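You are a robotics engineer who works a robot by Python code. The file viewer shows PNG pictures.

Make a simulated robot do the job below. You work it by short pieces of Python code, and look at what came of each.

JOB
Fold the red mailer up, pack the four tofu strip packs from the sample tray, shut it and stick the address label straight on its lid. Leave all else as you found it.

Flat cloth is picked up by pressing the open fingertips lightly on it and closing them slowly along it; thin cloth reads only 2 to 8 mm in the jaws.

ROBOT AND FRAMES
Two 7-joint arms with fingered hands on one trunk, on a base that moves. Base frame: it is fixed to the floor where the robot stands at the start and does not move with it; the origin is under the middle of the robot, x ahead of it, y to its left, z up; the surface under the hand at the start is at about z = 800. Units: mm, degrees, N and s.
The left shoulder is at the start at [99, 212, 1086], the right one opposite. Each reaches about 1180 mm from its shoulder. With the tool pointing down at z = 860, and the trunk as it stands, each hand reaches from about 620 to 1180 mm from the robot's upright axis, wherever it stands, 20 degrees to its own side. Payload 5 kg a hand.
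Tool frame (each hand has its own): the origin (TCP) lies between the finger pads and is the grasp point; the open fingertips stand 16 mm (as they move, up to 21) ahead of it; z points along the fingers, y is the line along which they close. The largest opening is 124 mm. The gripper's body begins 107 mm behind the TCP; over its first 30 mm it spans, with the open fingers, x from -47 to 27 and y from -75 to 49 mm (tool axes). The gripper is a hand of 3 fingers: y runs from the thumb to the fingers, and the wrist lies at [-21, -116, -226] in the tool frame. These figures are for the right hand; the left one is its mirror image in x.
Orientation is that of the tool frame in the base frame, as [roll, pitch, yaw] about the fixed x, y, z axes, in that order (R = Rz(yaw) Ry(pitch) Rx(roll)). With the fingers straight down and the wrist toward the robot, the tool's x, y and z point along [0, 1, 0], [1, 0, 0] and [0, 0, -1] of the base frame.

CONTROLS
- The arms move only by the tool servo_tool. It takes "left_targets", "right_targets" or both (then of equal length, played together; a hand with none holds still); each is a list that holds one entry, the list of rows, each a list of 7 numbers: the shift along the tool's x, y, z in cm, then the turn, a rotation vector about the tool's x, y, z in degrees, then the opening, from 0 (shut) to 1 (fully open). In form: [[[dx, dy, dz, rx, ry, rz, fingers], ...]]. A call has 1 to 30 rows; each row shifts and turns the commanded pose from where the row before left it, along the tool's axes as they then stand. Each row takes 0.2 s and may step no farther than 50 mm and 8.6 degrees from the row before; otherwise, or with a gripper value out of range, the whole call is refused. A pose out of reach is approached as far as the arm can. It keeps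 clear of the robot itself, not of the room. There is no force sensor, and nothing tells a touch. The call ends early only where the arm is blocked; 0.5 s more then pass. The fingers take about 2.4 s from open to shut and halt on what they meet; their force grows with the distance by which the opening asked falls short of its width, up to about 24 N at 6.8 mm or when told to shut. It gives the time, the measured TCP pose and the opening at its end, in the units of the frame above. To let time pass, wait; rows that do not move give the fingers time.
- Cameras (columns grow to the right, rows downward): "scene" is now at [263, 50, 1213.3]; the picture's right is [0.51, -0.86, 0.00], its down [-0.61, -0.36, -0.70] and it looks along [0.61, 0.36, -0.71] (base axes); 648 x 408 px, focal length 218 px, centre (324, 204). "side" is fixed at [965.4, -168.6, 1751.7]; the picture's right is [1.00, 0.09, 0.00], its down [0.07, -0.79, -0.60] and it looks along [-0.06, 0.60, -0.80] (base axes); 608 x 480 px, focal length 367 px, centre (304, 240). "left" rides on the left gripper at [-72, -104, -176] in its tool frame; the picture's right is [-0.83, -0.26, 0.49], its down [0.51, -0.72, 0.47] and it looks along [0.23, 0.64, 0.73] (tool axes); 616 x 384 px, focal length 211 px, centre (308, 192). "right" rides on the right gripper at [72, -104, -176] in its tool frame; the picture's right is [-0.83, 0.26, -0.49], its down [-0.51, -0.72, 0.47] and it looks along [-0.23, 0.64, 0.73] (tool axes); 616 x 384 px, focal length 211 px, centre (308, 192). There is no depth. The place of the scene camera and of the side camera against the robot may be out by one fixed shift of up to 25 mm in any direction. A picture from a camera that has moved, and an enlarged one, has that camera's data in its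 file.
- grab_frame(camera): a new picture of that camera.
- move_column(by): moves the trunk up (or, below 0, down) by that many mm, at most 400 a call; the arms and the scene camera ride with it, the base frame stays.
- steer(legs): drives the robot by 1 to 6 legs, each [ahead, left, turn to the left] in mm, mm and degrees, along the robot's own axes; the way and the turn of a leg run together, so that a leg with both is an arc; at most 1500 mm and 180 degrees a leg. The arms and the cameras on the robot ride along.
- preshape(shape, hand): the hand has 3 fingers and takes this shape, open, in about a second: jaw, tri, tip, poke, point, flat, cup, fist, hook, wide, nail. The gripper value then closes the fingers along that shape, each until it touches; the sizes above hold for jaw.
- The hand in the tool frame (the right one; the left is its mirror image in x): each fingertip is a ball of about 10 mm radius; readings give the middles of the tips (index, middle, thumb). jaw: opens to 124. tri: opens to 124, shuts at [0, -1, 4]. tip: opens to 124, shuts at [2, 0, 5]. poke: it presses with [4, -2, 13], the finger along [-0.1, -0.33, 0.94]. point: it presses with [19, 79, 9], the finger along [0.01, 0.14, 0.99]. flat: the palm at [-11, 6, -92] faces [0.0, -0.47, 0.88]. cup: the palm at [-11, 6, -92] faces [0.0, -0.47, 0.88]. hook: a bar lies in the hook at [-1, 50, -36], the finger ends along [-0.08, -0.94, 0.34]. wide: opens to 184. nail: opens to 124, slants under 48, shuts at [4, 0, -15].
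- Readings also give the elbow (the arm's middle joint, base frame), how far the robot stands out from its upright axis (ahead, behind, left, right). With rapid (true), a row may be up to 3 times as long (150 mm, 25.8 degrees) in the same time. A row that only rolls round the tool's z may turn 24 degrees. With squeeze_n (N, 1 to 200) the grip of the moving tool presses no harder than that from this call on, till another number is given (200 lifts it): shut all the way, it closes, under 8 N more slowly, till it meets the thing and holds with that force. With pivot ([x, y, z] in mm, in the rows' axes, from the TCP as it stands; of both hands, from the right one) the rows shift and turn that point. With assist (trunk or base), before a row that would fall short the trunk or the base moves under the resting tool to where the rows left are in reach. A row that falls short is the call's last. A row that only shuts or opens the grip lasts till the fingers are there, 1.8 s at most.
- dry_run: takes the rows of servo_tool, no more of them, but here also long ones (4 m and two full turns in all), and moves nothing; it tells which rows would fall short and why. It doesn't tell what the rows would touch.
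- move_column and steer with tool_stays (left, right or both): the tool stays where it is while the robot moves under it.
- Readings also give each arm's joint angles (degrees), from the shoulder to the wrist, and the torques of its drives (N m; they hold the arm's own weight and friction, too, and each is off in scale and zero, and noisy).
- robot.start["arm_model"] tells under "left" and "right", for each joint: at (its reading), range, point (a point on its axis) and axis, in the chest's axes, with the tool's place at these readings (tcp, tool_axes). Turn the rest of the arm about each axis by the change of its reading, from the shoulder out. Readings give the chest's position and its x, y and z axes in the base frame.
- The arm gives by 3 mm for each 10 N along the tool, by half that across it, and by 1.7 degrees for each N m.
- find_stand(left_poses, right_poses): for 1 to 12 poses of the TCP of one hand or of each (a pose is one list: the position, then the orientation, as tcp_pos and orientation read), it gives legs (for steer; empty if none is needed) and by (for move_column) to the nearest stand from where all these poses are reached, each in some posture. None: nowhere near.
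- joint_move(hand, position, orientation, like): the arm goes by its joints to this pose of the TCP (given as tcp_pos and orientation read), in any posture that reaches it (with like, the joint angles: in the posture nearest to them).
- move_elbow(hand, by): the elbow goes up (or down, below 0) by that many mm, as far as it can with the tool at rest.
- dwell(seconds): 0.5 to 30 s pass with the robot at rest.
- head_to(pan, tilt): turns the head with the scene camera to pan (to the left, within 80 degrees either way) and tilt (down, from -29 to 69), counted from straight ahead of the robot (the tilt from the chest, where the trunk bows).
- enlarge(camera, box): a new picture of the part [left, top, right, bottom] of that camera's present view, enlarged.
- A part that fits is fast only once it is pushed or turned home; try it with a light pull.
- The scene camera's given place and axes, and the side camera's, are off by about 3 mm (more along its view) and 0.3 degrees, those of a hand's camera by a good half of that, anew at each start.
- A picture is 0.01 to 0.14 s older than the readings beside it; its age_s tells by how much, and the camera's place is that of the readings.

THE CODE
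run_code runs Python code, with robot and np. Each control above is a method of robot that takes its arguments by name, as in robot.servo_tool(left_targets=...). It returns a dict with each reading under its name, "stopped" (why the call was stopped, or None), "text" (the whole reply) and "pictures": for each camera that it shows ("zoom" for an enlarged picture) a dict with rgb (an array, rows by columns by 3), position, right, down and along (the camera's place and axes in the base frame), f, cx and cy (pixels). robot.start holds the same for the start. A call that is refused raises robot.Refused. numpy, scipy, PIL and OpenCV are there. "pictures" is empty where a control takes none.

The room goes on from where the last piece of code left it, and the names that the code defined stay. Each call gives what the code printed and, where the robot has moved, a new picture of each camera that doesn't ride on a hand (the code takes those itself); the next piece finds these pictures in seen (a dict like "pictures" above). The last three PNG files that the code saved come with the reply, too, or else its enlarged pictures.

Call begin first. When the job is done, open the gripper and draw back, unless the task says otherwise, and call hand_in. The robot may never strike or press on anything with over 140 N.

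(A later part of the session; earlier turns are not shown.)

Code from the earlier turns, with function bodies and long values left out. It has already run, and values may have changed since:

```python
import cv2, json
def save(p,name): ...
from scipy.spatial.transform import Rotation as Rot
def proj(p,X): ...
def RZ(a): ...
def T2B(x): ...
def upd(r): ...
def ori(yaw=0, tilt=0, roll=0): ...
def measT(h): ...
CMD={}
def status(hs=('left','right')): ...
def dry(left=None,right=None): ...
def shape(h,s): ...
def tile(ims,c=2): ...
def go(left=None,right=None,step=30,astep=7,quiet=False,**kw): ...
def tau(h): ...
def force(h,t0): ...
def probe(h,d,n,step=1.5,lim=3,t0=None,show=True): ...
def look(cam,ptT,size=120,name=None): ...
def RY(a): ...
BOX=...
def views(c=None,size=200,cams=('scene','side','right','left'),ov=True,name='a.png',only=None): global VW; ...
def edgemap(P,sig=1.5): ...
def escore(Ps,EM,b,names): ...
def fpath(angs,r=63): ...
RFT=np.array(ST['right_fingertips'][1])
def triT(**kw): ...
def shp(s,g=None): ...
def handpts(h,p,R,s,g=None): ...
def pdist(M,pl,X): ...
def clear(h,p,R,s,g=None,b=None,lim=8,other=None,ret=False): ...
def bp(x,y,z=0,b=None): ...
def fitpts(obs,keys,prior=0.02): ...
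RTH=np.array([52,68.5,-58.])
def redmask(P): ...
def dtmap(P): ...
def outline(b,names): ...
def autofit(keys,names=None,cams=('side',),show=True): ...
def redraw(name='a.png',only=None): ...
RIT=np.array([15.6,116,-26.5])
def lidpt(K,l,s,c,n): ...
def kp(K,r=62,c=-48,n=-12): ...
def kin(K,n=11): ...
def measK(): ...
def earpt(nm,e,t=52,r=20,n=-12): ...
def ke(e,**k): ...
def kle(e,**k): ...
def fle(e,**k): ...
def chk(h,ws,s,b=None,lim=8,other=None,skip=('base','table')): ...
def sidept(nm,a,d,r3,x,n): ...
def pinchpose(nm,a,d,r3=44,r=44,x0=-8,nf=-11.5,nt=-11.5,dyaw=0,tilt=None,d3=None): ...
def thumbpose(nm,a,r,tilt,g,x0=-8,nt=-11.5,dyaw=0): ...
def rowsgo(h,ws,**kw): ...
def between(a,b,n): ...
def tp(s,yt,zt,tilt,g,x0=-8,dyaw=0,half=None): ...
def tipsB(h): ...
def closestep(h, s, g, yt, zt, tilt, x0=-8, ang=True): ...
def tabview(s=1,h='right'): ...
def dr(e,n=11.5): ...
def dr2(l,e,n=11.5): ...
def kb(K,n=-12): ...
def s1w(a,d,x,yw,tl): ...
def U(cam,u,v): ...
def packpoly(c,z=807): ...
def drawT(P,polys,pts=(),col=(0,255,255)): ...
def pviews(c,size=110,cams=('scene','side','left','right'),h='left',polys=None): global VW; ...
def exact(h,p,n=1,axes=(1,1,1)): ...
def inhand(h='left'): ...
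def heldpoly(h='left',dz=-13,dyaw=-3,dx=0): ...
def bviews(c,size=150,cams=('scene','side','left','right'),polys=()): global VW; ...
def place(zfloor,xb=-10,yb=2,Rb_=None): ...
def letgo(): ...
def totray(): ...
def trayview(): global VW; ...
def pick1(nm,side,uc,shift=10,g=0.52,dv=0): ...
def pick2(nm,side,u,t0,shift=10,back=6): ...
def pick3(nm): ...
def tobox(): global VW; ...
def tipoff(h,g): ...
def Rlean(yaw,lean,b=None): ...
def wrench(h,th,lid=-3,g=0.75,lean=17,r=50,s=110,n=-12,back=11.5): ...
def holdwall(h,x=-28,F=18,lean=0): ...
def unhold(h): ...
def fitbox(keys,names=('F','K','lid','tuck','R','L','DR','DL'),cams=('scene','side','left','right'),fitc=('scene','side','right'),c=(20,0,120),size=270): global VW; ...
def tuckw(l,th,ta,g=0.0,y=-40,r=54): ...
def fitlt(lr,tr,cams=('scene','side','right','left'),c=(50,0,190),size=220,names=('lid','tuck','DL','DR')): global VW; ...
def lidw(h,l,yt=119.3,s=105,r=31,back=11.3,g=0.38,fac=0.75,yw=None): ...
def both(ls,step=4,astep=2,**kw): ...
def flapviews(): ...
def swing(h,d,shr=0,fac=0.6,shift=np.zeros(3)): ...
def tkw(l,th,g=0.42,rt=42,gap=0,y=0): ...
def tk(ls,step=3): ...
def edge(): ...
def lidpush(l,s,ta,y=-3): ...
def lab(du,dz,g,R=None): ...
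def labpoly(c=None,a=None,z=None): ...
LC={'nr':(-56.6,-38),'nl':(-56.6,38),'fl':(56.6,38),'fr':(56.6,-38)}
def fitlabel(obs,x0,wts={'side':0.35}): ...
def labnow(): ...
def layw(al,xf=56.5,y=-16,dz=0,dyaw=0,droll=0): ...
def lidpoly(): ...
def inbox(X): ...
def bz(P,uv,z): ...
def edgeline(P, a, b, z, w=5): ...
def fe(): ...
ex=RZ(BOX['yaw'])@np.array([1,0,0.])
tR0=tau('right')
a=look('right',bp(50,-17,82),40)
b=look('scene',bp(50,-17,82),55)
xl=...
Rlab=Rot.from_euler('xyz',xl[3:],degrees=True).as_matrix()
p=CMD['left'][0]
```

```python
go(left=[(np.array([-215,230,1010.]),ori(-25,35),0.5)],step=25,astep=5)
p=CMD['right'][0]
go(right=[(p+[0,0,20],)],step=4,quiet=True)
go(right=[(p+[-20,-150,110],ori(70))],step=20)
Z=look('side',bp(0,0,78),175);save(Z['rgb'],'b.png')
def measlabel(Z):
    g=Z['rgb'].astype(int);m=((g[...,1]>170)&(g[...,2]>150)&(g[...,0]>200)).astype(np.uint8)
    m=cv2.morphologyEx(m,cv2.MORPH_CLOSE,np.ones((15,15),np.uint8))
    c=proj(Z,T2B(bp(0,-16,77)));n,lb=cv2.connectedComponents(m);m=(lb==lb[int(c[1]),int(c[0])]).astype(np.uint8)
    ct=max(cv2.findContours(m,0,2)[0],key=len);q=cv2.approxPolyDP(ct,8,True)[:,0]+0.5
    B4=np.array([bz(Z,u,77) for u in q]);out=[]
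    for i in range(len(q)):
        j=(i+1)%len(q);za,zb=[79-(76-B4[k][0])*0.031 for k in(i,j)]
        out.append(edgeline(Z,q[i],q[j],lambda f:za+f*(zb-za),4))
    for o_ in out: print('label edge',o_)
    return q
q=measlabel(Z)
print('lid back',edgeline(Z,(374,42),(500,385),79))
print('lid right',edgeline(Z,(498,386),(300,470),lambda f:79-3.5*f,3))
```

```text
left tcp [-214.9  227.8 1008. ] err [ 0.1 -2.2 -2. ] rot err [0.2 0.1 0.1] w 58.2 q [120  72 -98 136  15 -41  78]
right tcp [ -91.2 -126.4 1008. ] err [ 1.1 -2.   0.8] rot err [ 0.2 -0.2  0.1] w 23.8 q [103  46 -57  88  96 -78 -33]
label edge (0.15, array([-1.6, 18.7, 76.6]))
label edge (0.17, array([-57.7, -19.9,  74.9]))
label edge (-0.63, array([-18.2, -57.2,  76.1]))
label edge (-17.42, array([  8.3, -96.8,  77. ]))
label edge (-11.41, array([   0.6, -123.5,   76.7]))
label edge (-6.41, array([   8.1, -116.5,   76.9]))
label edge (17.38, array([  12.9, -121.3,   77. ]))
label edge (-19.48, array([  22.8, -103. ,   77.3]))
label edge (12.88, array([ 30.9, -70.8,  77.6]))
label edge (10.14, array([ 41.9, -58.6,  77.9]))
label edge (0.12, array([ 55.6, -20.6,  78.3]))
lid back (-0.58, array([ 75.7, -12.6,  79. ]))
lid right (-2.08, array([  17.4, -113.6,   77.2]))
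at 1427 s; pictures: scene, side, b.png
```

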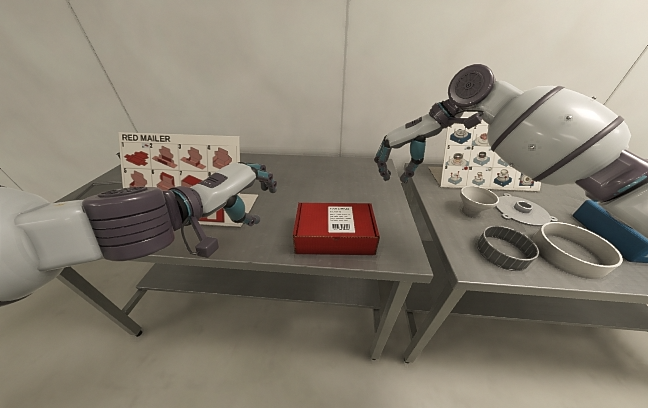

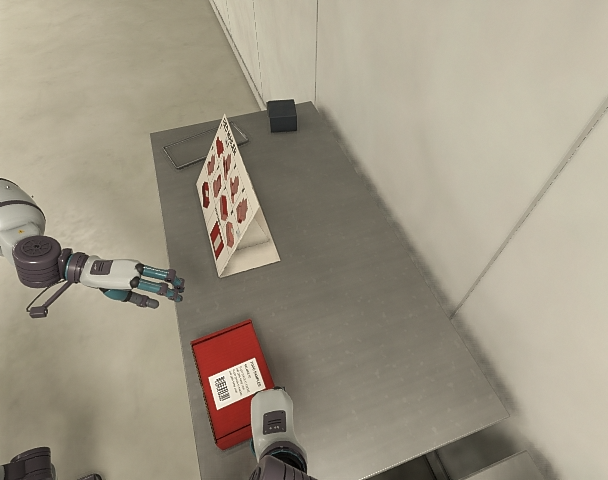

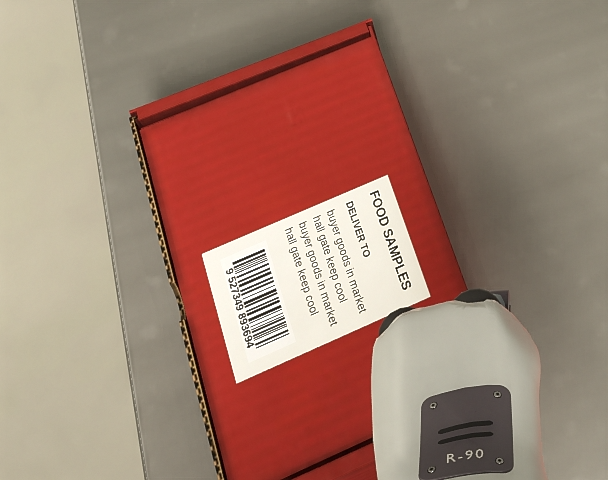

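```python
gP=0.25;oP=tipoff('right',gP)
Rp2=RZ(BOX['yaw'])@RY(1.0)@ori(90-8,2);print([(RZ(-BOX['yaw'])@Rp2@oP[k]).round(1) for k in 'imt'])
def press(x,y,g,R,F=11,hold=1.5):
    o=tipoff('right',g);zl=79-(76-x)*0.031
    p=bp(x,y,zl+13.5)-R@(o['i']+o['t'])/2
    go(right=[(p+[0,0,22],R,g)],step=15,quiet=True)
    go(right=[(p+[0,0,5],)],step=5,quiet=True);exact('right',p+[0,0,4])
    t0=tau('right');probe('right',[0,0,-1],10,1.8,F,t0,show=False)
    print(x,y,'F',force('right',t0),tipsB('right').ravel())
    upd(robot.dwell(seconds=hold))
    go(right=[(p+[0,0,20],)],step=4,quiet=True)
go(right=[(bp(0,-40,140),Rp2,gP)],step=20,quiet=True)
press(-10,-17,gP,Rp2)
press(-46,-17,gP,Rp2)
press(24,-17,gP,Rp2)
pviews(bp(0,-17,82),120,h='right',polys=[])
```

```text
[array([-5.1, 24.8, -5.1]), array([18.5, 22. , -4.5]), array([ -3.5, -24. ,  -4.8])]
exact right [-0.  -0.7 -0.4]
-10 -17 F [ -0.7   1.1 -13.5] [ -9.3   8.4  91.1  13.2   4.9  90.5  -9.6 -44.2  90.4]
exact right [ 0.6 -0.3 -0.2]
-46 -17 F [  0.9   1.4 -11. ] [-45.6   8.4  90.6 -23.1   4.9  90.  -46.3 -43.6  89.5]
exact right [1.1 0.  0.2]
24 -17 F [ -0.8   1.1 -12. ] [ 26.    8.7  91.2  49.2   5.9  90.5  25.9 -43.6  91. ]
at 1457 s; pictures: scene, side, a.png
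```

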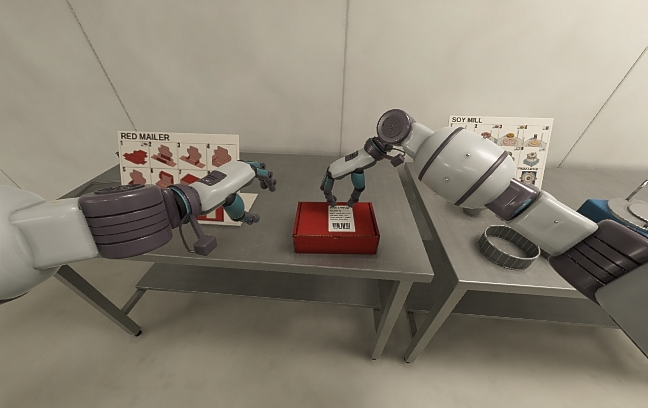

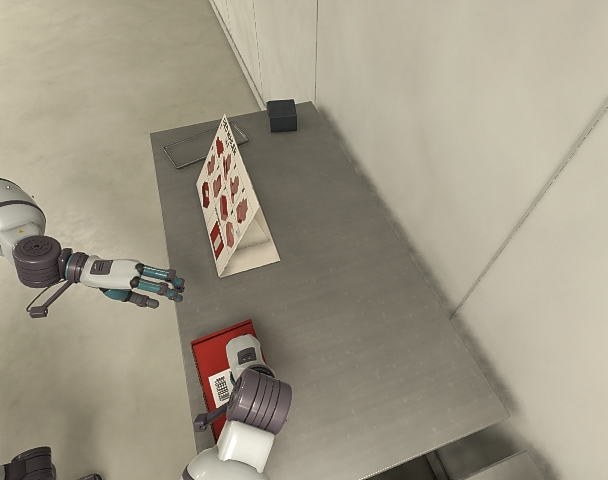

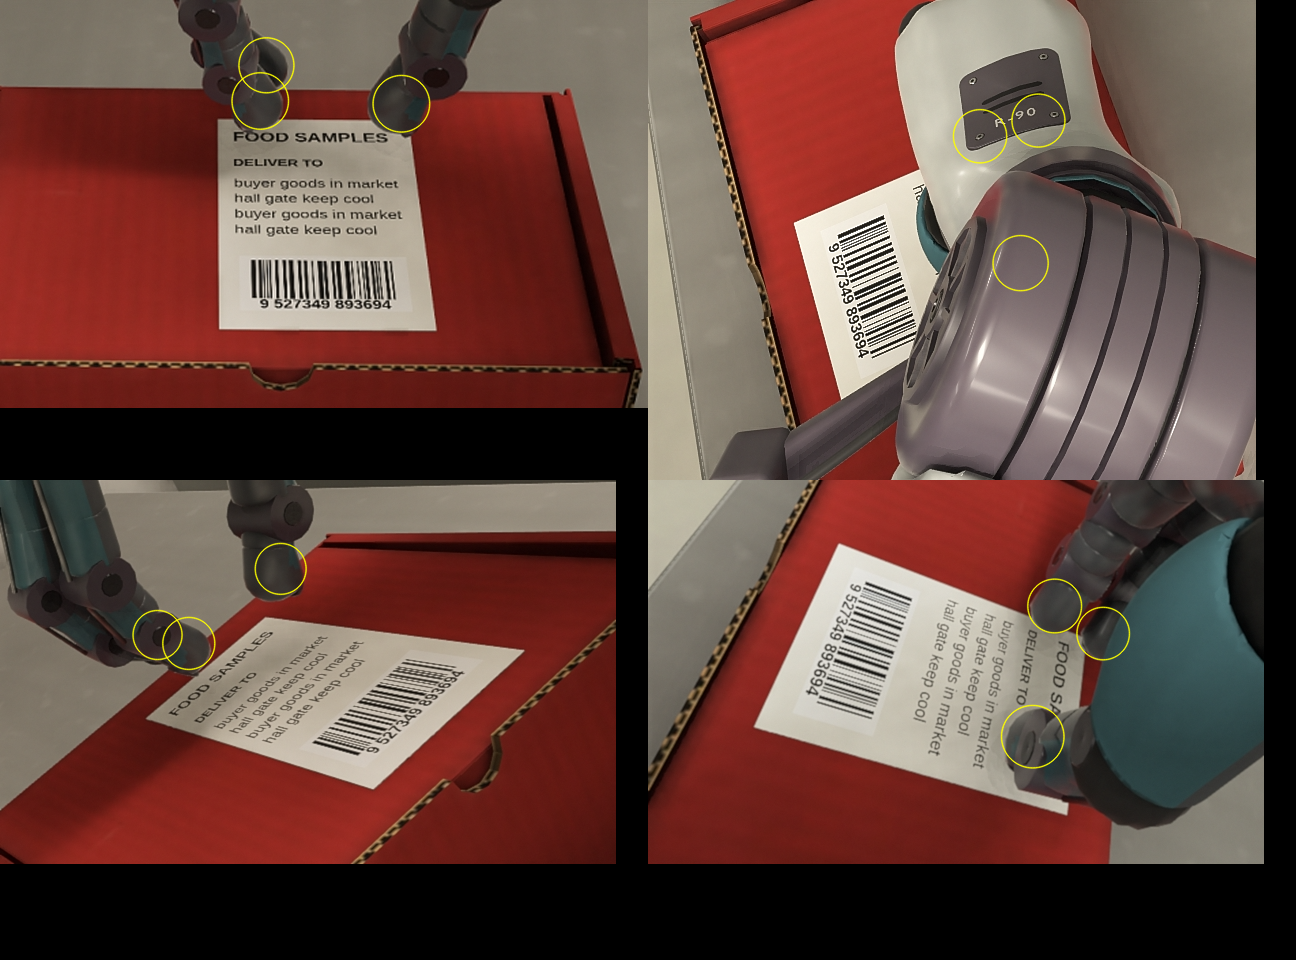

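```python
press(44,-17,gP,RZ(BOX['yaw'])@RY(-4)@ori(90-8,2))
press(-6,-19,0.03,Rp2,F=12,hold=3)
go(right=[(bp(0,-120,190),ori(70))],step=20)
shape('right','flat')
print(RFT,RIT,RTH)
Rf=ori(BOX['yaw']+78,-6);mid=(np.array(RFT)+np.array(RIT))/2
print([(RZ(-BOX['yaw'])@Rf@(np.array(v)-mid)).round(1) for v in(RFT,RIT,RTH)])
pf=bp(0,-22,88)-Rf@mid
gB=0.6;o=tipoff('left',gB);Rbk=ori(BOX['yaw']+4,0,-13);print([(RZ(-BOX['yaw'])@Rbk@o[k]).round(1) for k in 'imt'])
pbk=bp(-48,122+12,52)-Rbk@o['t'];LH=('left',pbk,Rbk,'jaw',gB)
print(clear('left',pbk,Rbk,'jaw',gB,lim=15),clear('right',pf,Rf,'flat',1,lim=20,other=LH))
dry(left=[(pbk+[0,25,90],Rbk,gB),(pbk,Rbk,gB)],right=[(pf+[0,0,40],Rf),(pf,Rf)])
```

```text
exact right [0.2 0.3 0.7]
44 -17 F [  0.    2.4 -12.8] [ 45.6   8.3  93.   68.7   5.6  94.3  45.4 -43.9  93.4]
exact right [0.2 2.1 1. ]
-6 -19 F [  1.    1.4 -14.8] [ -5.9  -6.3  90.8  16.8  -9.9  90.1  -2.4 -30.3  90.2]
right tcp [-132.5  -78.6  990.9] err [-2.3 -2.  -0.1] rot err [ 0.4  0.2 -0.1] w 4.1 q [100  45 -55  97  93 -76 -25]
[-14.8 131.2 -22.8] [ 15.6 116.  -26.5] [ 52.   68.5 -58. ]
[array([16.4,  4. , -2.6]), array([-16.4,  -4. ,   2.6]), array([-61.1, -39.5,  38.9])]
[array([45.9, -6.2, -3.6]), array([45.6, 17. , -8.3]), array([-46.2,  -4.1,  -3.6])]
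{'FL': (5.7, 't3'), 'KL': (3.5, 'i3'), 'L': (1.0, 'i3'), 'L2': (5.5, 'i2'), 'L3': (7.5, 'i3'), 'lid': (14.8, 'i2'), 'DL': (10.6, 'i3')} {'lid': (-1.9, 'm3')}
every row is in reach
left fingertips at the last pose, as now bent (base frame): [[752.0, 232.0, 852.0], [739.0, 252.0, 847.0], [678.0, 195.0, 851.0]]
right fingertips at the last pose, as now bent (base frame): [[777.0, 65.0, 893.0], [804.0, 85.0, 884.0], [752.0, 9.0, 926.0]]
at 1480 s; pictures: scene, side
```

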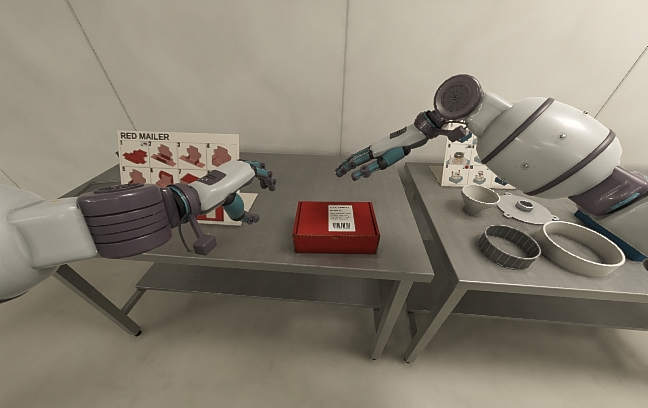

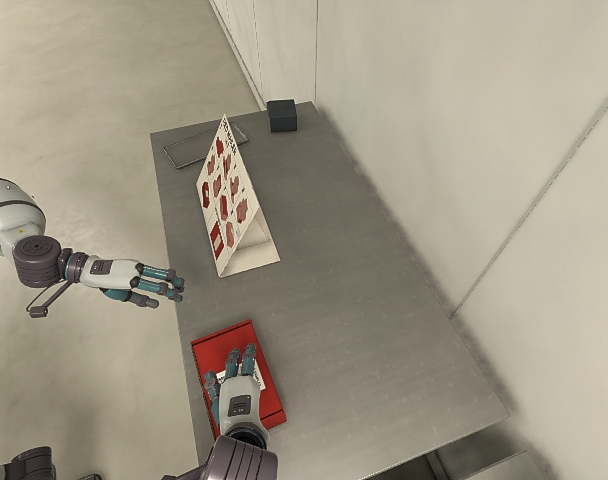

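```python
status()
Z=look('side',bp(0,0,78),260)
print(pbk, gB, pf)
```

```text
left tcp [-214.9  229.3 1008.3] err [ 0.1 -0.7 -1.7] rot err [0.1 0.  0.1] w 60.7 q [121  72 -98 137  15 -42  78]
right tcp [-132.3  -78.2  991.2] err [-2.1 -1.5  0.2] rot err [ 0.3  0.2 -0.1] w 119.1 q [100  45 -55  97  93 -76 -25]
[-126.2  181.4  856.6] 0.6 [-156.5 -100.9  877.4]
at 1480 s; pictures: 2232_zoom.png
```

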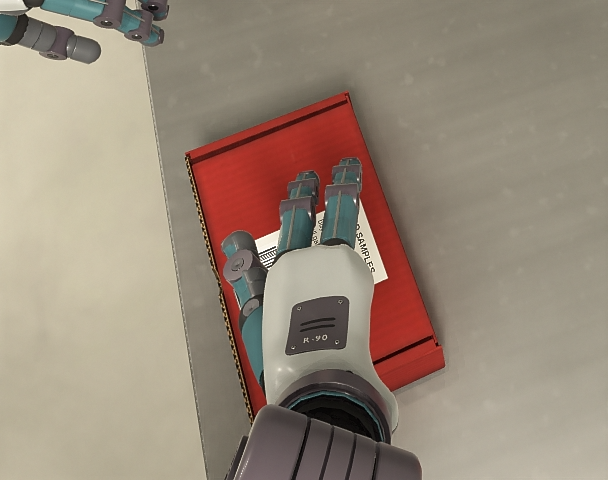

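```python
go(left=[(pbk+[0,25,90],Rbk,gB),(pbk,Rbk,gB)])
go(right=[(pf+[0,0,40],Rf)])
print(tipsB('right'))
views(bp(0,0,78),200,cams=('scene','side'),ov=False)
```

```text
left tcp [-126.3  180.9  855.9] err [-0.1 -0.5 -0.7] rot err [ 0.1  0.1 -0. ] w 74.6 q [ 120   49 -102  112   49  -57   85]
right tcp [-156.5 -102.1  915.8] err [-0.1 -1.2 -1.6] rot err [-0.  -0.1  0.2] w 0.0 q [ 96  47 -58  98  91 -78 -32]
[[-15.9 -23.2 132.6]
 [ 16.3 -18.7 125.1]
 [-60.8 -62.5 165.1]]
at 1484 s; pictures: scene, side, a.png
```

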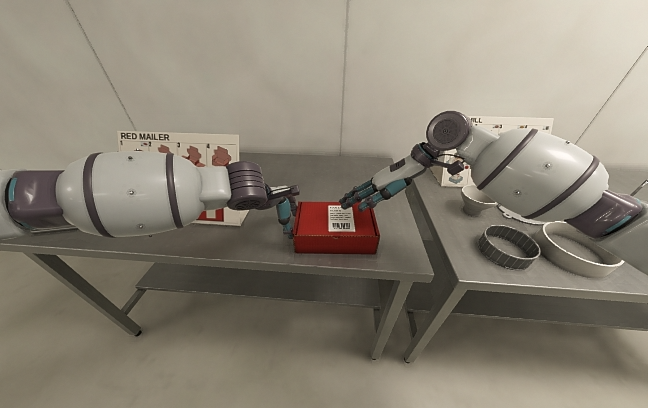

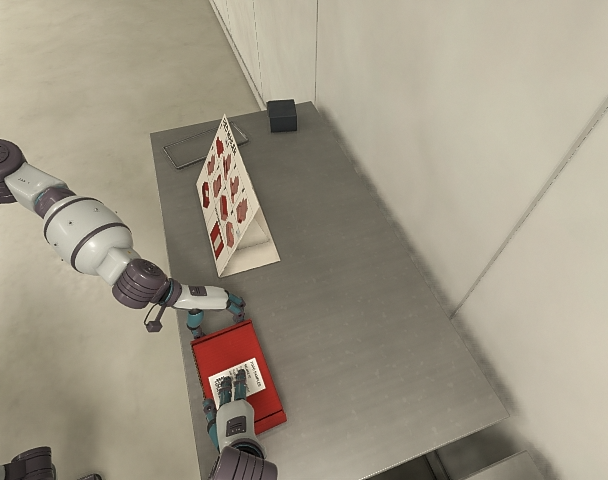

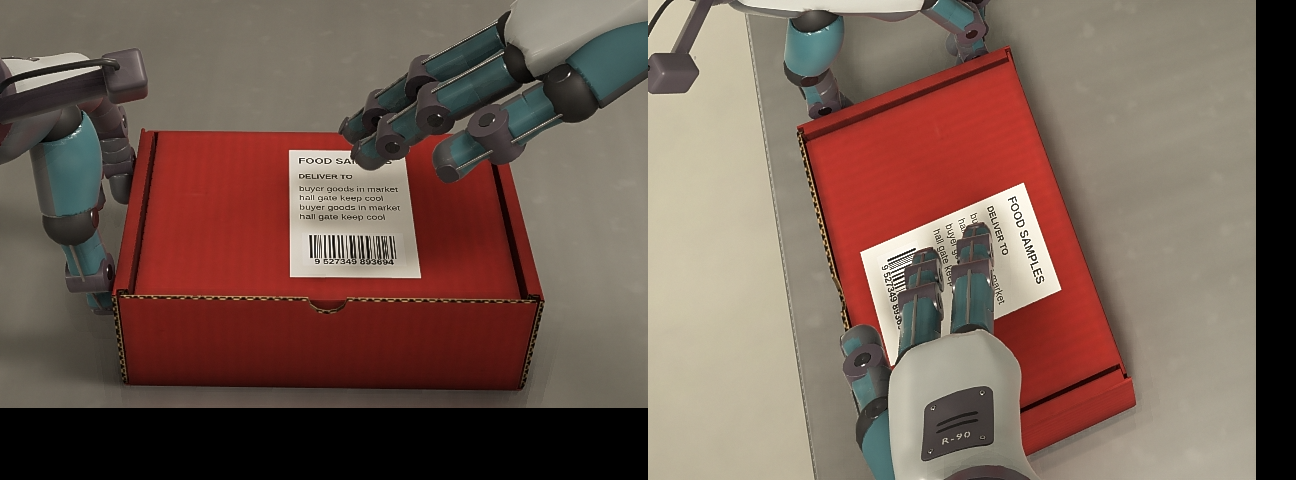

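```python
go(right=[(pf+[0,0,8],Rf)])
print(tipsB('right'))
t0=tau('right')
hit=probe('right',[0,0,-1],12,step=1.2,lim=4.5,t0=t0)
print(hit,tipsB('right'))
views(bp(0,0,78),170,cams=('scene','side'),ov=False)
```

```text
right tcp [-156.7 -103.8  886.1] err [-0.3 -2.9  0.7] rot err [0.  0.1 0.1] w 0.0 q [ 94  47 -59  97  90 -76 -34]
[[-15.8 -25.  102.9]
 [ 16.4 -20.5  95.3]
 [-60.6 -64.2 135.6]]
cmd [-156.5 -100.9  884.2] meas [-157.7 -102.8  882.9] F [0.2 0.2 0. ]
cmd [-156.5 -100.9  883. ] meas [-158.8 -102.6  883. ] F [ 0.3  0.  -0. ]
cmd [-156.5 -100.9  881.8] meas [-158.  -101.6  880.1] F [ 0.5  0.9 -1.4]
cmd [-156.5 -100.9  880.6] meas [-157.9 -102.4  880.3] F [ 0.1 -0.   0.4]
cmd [-156.5 -100.9  879.4] meas [-156.8 -103.4  879.6] F [-0.3 -0.1 -0.2]
cmd [-156.5 -100.9  878.2] meas [-156.  -101.6  878.5] F [ 0.2  0.3 -0.8]
cmd [-156.5 -100.9  877. ] meas [-158.7 -102.3  876.6] F [-0.5  0.2 -1.5]
cmd [-156.5 -100.9  875.8] meas [-157.7 -102.1  876.1] F [-0.4 -0.3 -2.6]
cmd [-156.5 -100.9  874.6] meas [-159.1 -102.6  875.6] F [-0.8  0.5 -4.1]
cmd [-156.5 -100.9  873.4] meas [-159.3 -102.6  875.1] F [-1.  -0.3 -4.7]
True [[-18.4 -24.1  93.8]
 [ 13.9 -20.4  86.8]
 [-63.5 -63.7 125.6]]
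at 1490 s; pictures: scene, side, a.png
```

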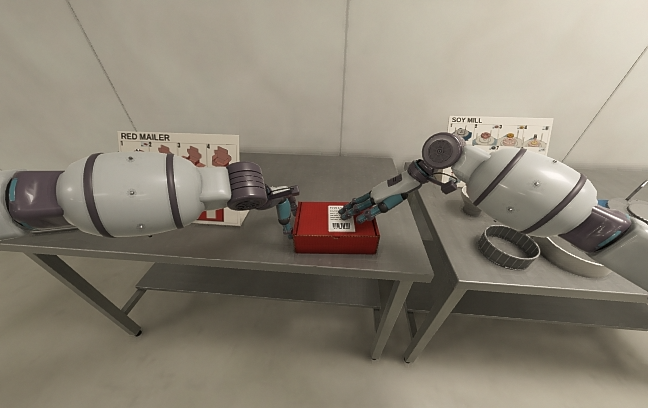

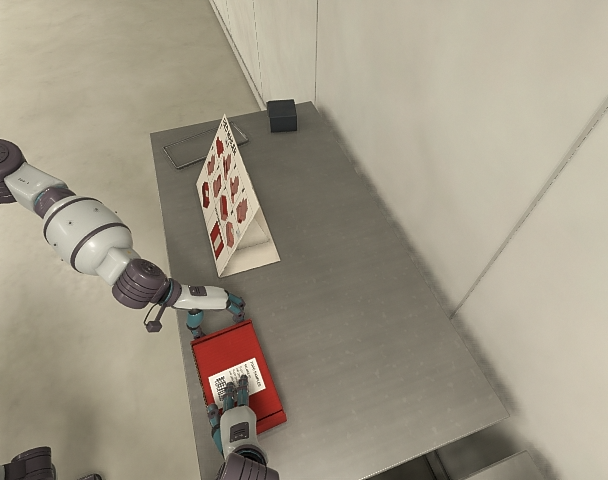

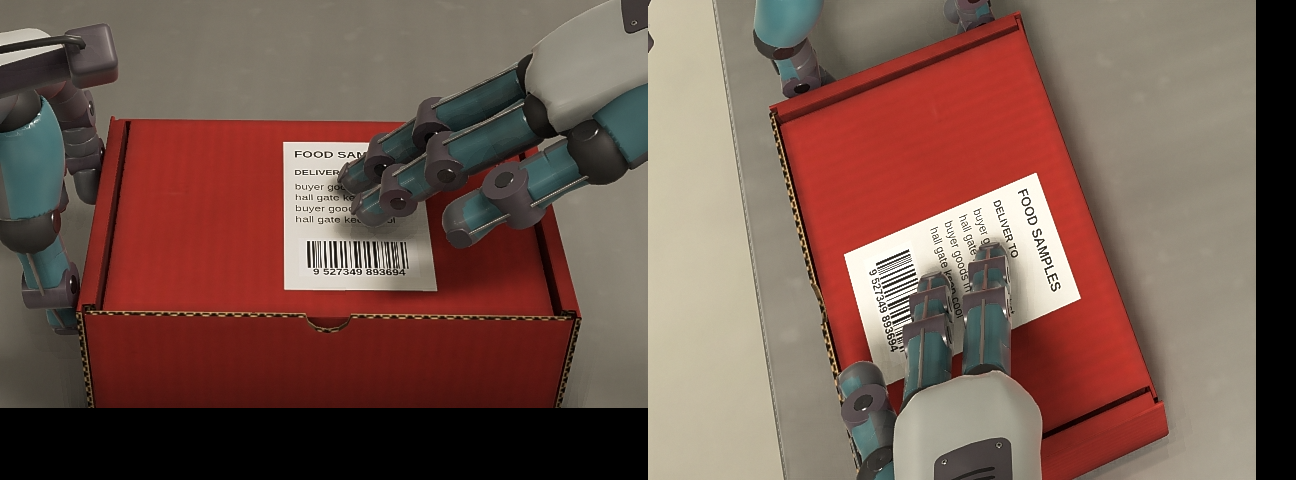

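```python
for i in range(6):
    go(right=[(CMD['right'][0]+[0,1.5,0],)],quiet=True)
    print(measT('right')[0],force('right',t0))
go(right=[(CMD['right'][0]+[0,0,30],)],step=10)
go(right=[(CMD['right'][0]+[-20,-60,110],)],left=[(pbk+[0,25,90],Rbk,gB)])
go(right=[(np.array([-250,-150,1030.]),)],left=[(np.array([-220,235,1010.]),)])
Z=look('side',bp(0,0,78),175)
measlabel(Z)
views(bp(0,0,78),170,cams=('scene','side'),ov=False)
```

```text
[-158.3 -100.6  874.4] [-1.6  0.2 -5.3]
[-157.7 -100.3  874.7] [-0.8  1.4 -5.3]
[-155.9  -99.8  875.1] [-1.1  1.6 -5.4]
[-157.7  -97.2  875.1] [-0.1  1.2 -4.3]
[-157.8  -95.   876. ] [-1.3  1.  -6.7]
[-156.8  -92.1  873. ] [ 0.2  0.4 -1. ]
right tcp [-158.2  -93.7  903.9] err [-1.7 -1.8  0.5] rot err [ 0.1 -0.1  0.1] w 0.0 q [ 95  46 -59  98  90 -77 -32]
left tcp [-125.1  207.   945.2] err [ 1.2  0.7 -1.4] rot err [0. 0. 0.] w 75.0 q [125  53 -98 113  58 -60  78]
right tcp [-177.1 -153.3 1011.5] err [-0.7 -1.4 -1.9] rot err [ 0.1 -0.1  0.1] w 0.0 q [101  52 -54 100  98 -85 -32]
left tcp [-219.6  234.5 1010.2] err [ 0.4 -0.5  0.2] rot err [0. 0. 0.] w 75.0 q [128  62 -94 127  62 -67  79]
right tcp [-251.7 -151.  1029.1] err [-1.7 -1.  -0.9] rot err [ 0.1 -0.   0.1] w 0.0 q [ 98  58 -52 112 100 -84 -26]
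label edge (0.18, array([-1.6, 18.8, 76.6]))
label edge (0.16, array([-57.6, -19.9,  74.9]))
label edge (0.14, array([ -1.7, -57. ,  76.6]))
label edge (0.12, array([ 55.7, -19.7,  78.4]))
at 1499 s; pictures: scene, side, a.png
```

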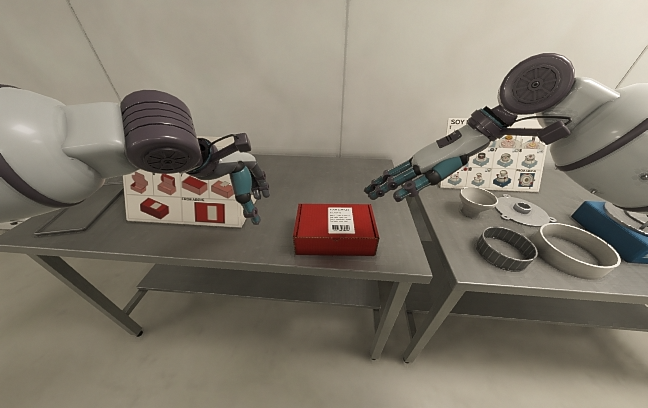

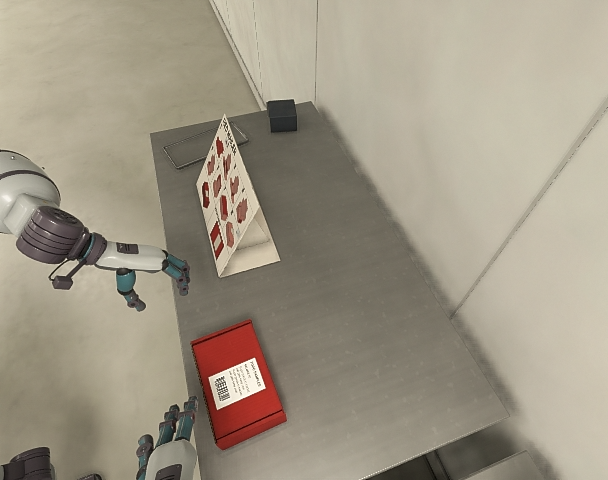

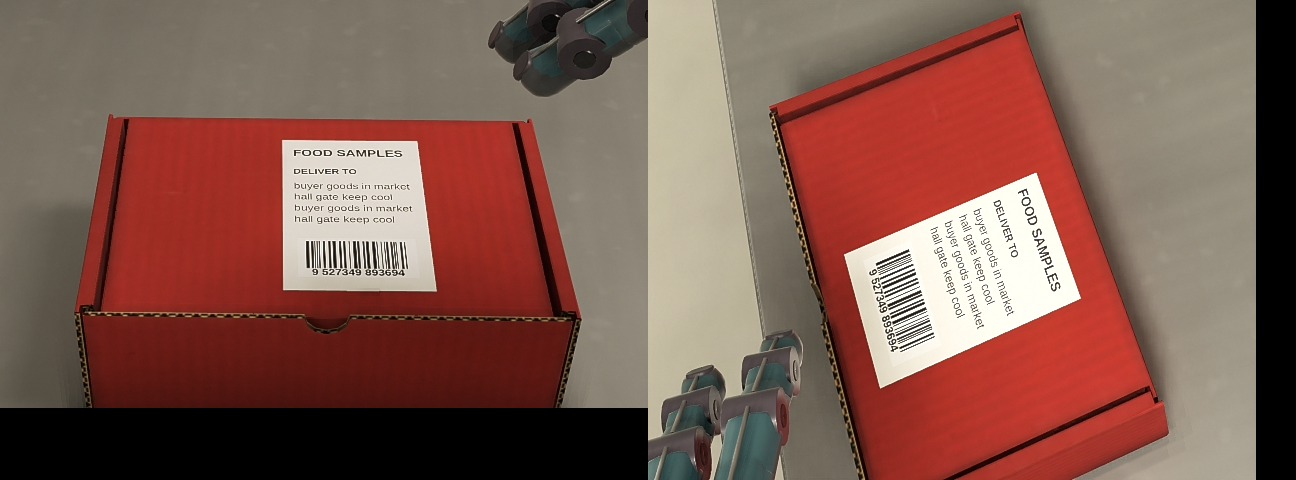

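```python
shape('right','jaw')
go(left=[(np.array([-250,260,1040.]),None,1.0)],right=[(np.array([-260,-160,1040.]),None,1.0)])
upd(robot.dwell(seconds=8))
Z=look('side',bp(0,0,78),175); measlabel(Z)
A=look('scene',bp(0,0,50),190)
B=look('scene',np.array([-40,500,900.]),300)
C=look('side',np.array([-20,800,830.]),450)
save(tile([A['rgb'],Z['rgb'],B['rgb'],C['rgb']]),'final.png')
status()
```

```text
left tcp [-249.5  259.7 1038. ] err [ 0.5 -0.3 -2. ] rot err [0. 0. 0.] w 114.3 q [131  67 -91 131  67 -70  76]
right tcp [-260.9 -161.2 1040.8] err [-0.9 -1.2  0.8] rot err [ 0.1 -0.   0.1] w 118.1 q [ 99  59 -51 113 102 -85 -26]
label edge (0.17, array([-1.6, 18.8, 76.6]))
label edge (0.19, array([-57.7, -19.9,  74.9]))
label edge (0.15, array([ -1.7, -57. ,  76.6]))
label edge (0.12, array([ 55.7, -19.7,  78.4]))
left tcp [-252.3  259.9 1041.4] err [-2.3 -0.1  1.4] rot err [0. 0. 0.] w 117.3 q [131  67 -91 131  67 -70  76]
right tcp [-262.  -160.1 1040.8] err [-2.  -0.1  0.8] rot err [ 0.1 -0.1  0.1] w 118.1 q [ 99  59 -51 113 102 -85 -26]
at 1511 s; pictures: scene, side, final.png
```

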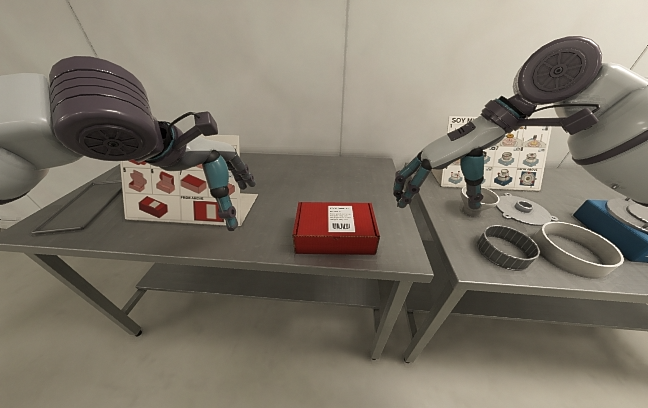

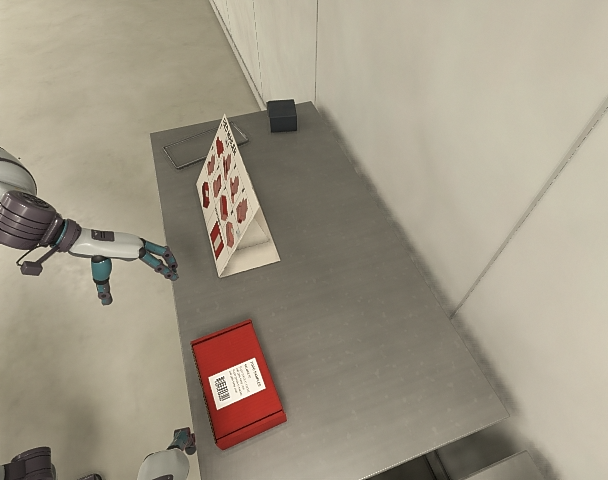

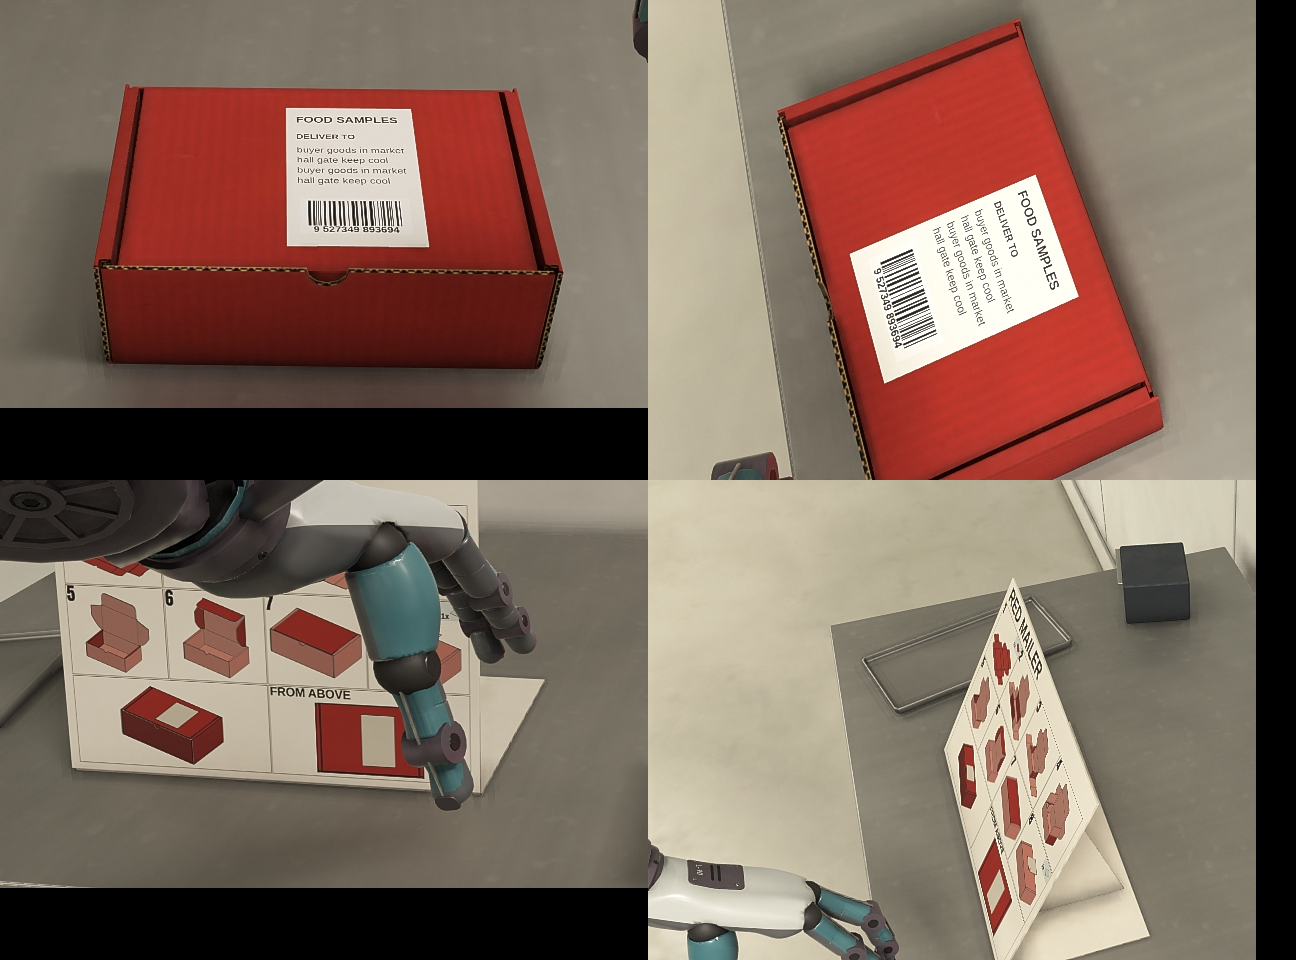

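Request:
hand_in()

```text
Handed in.
```

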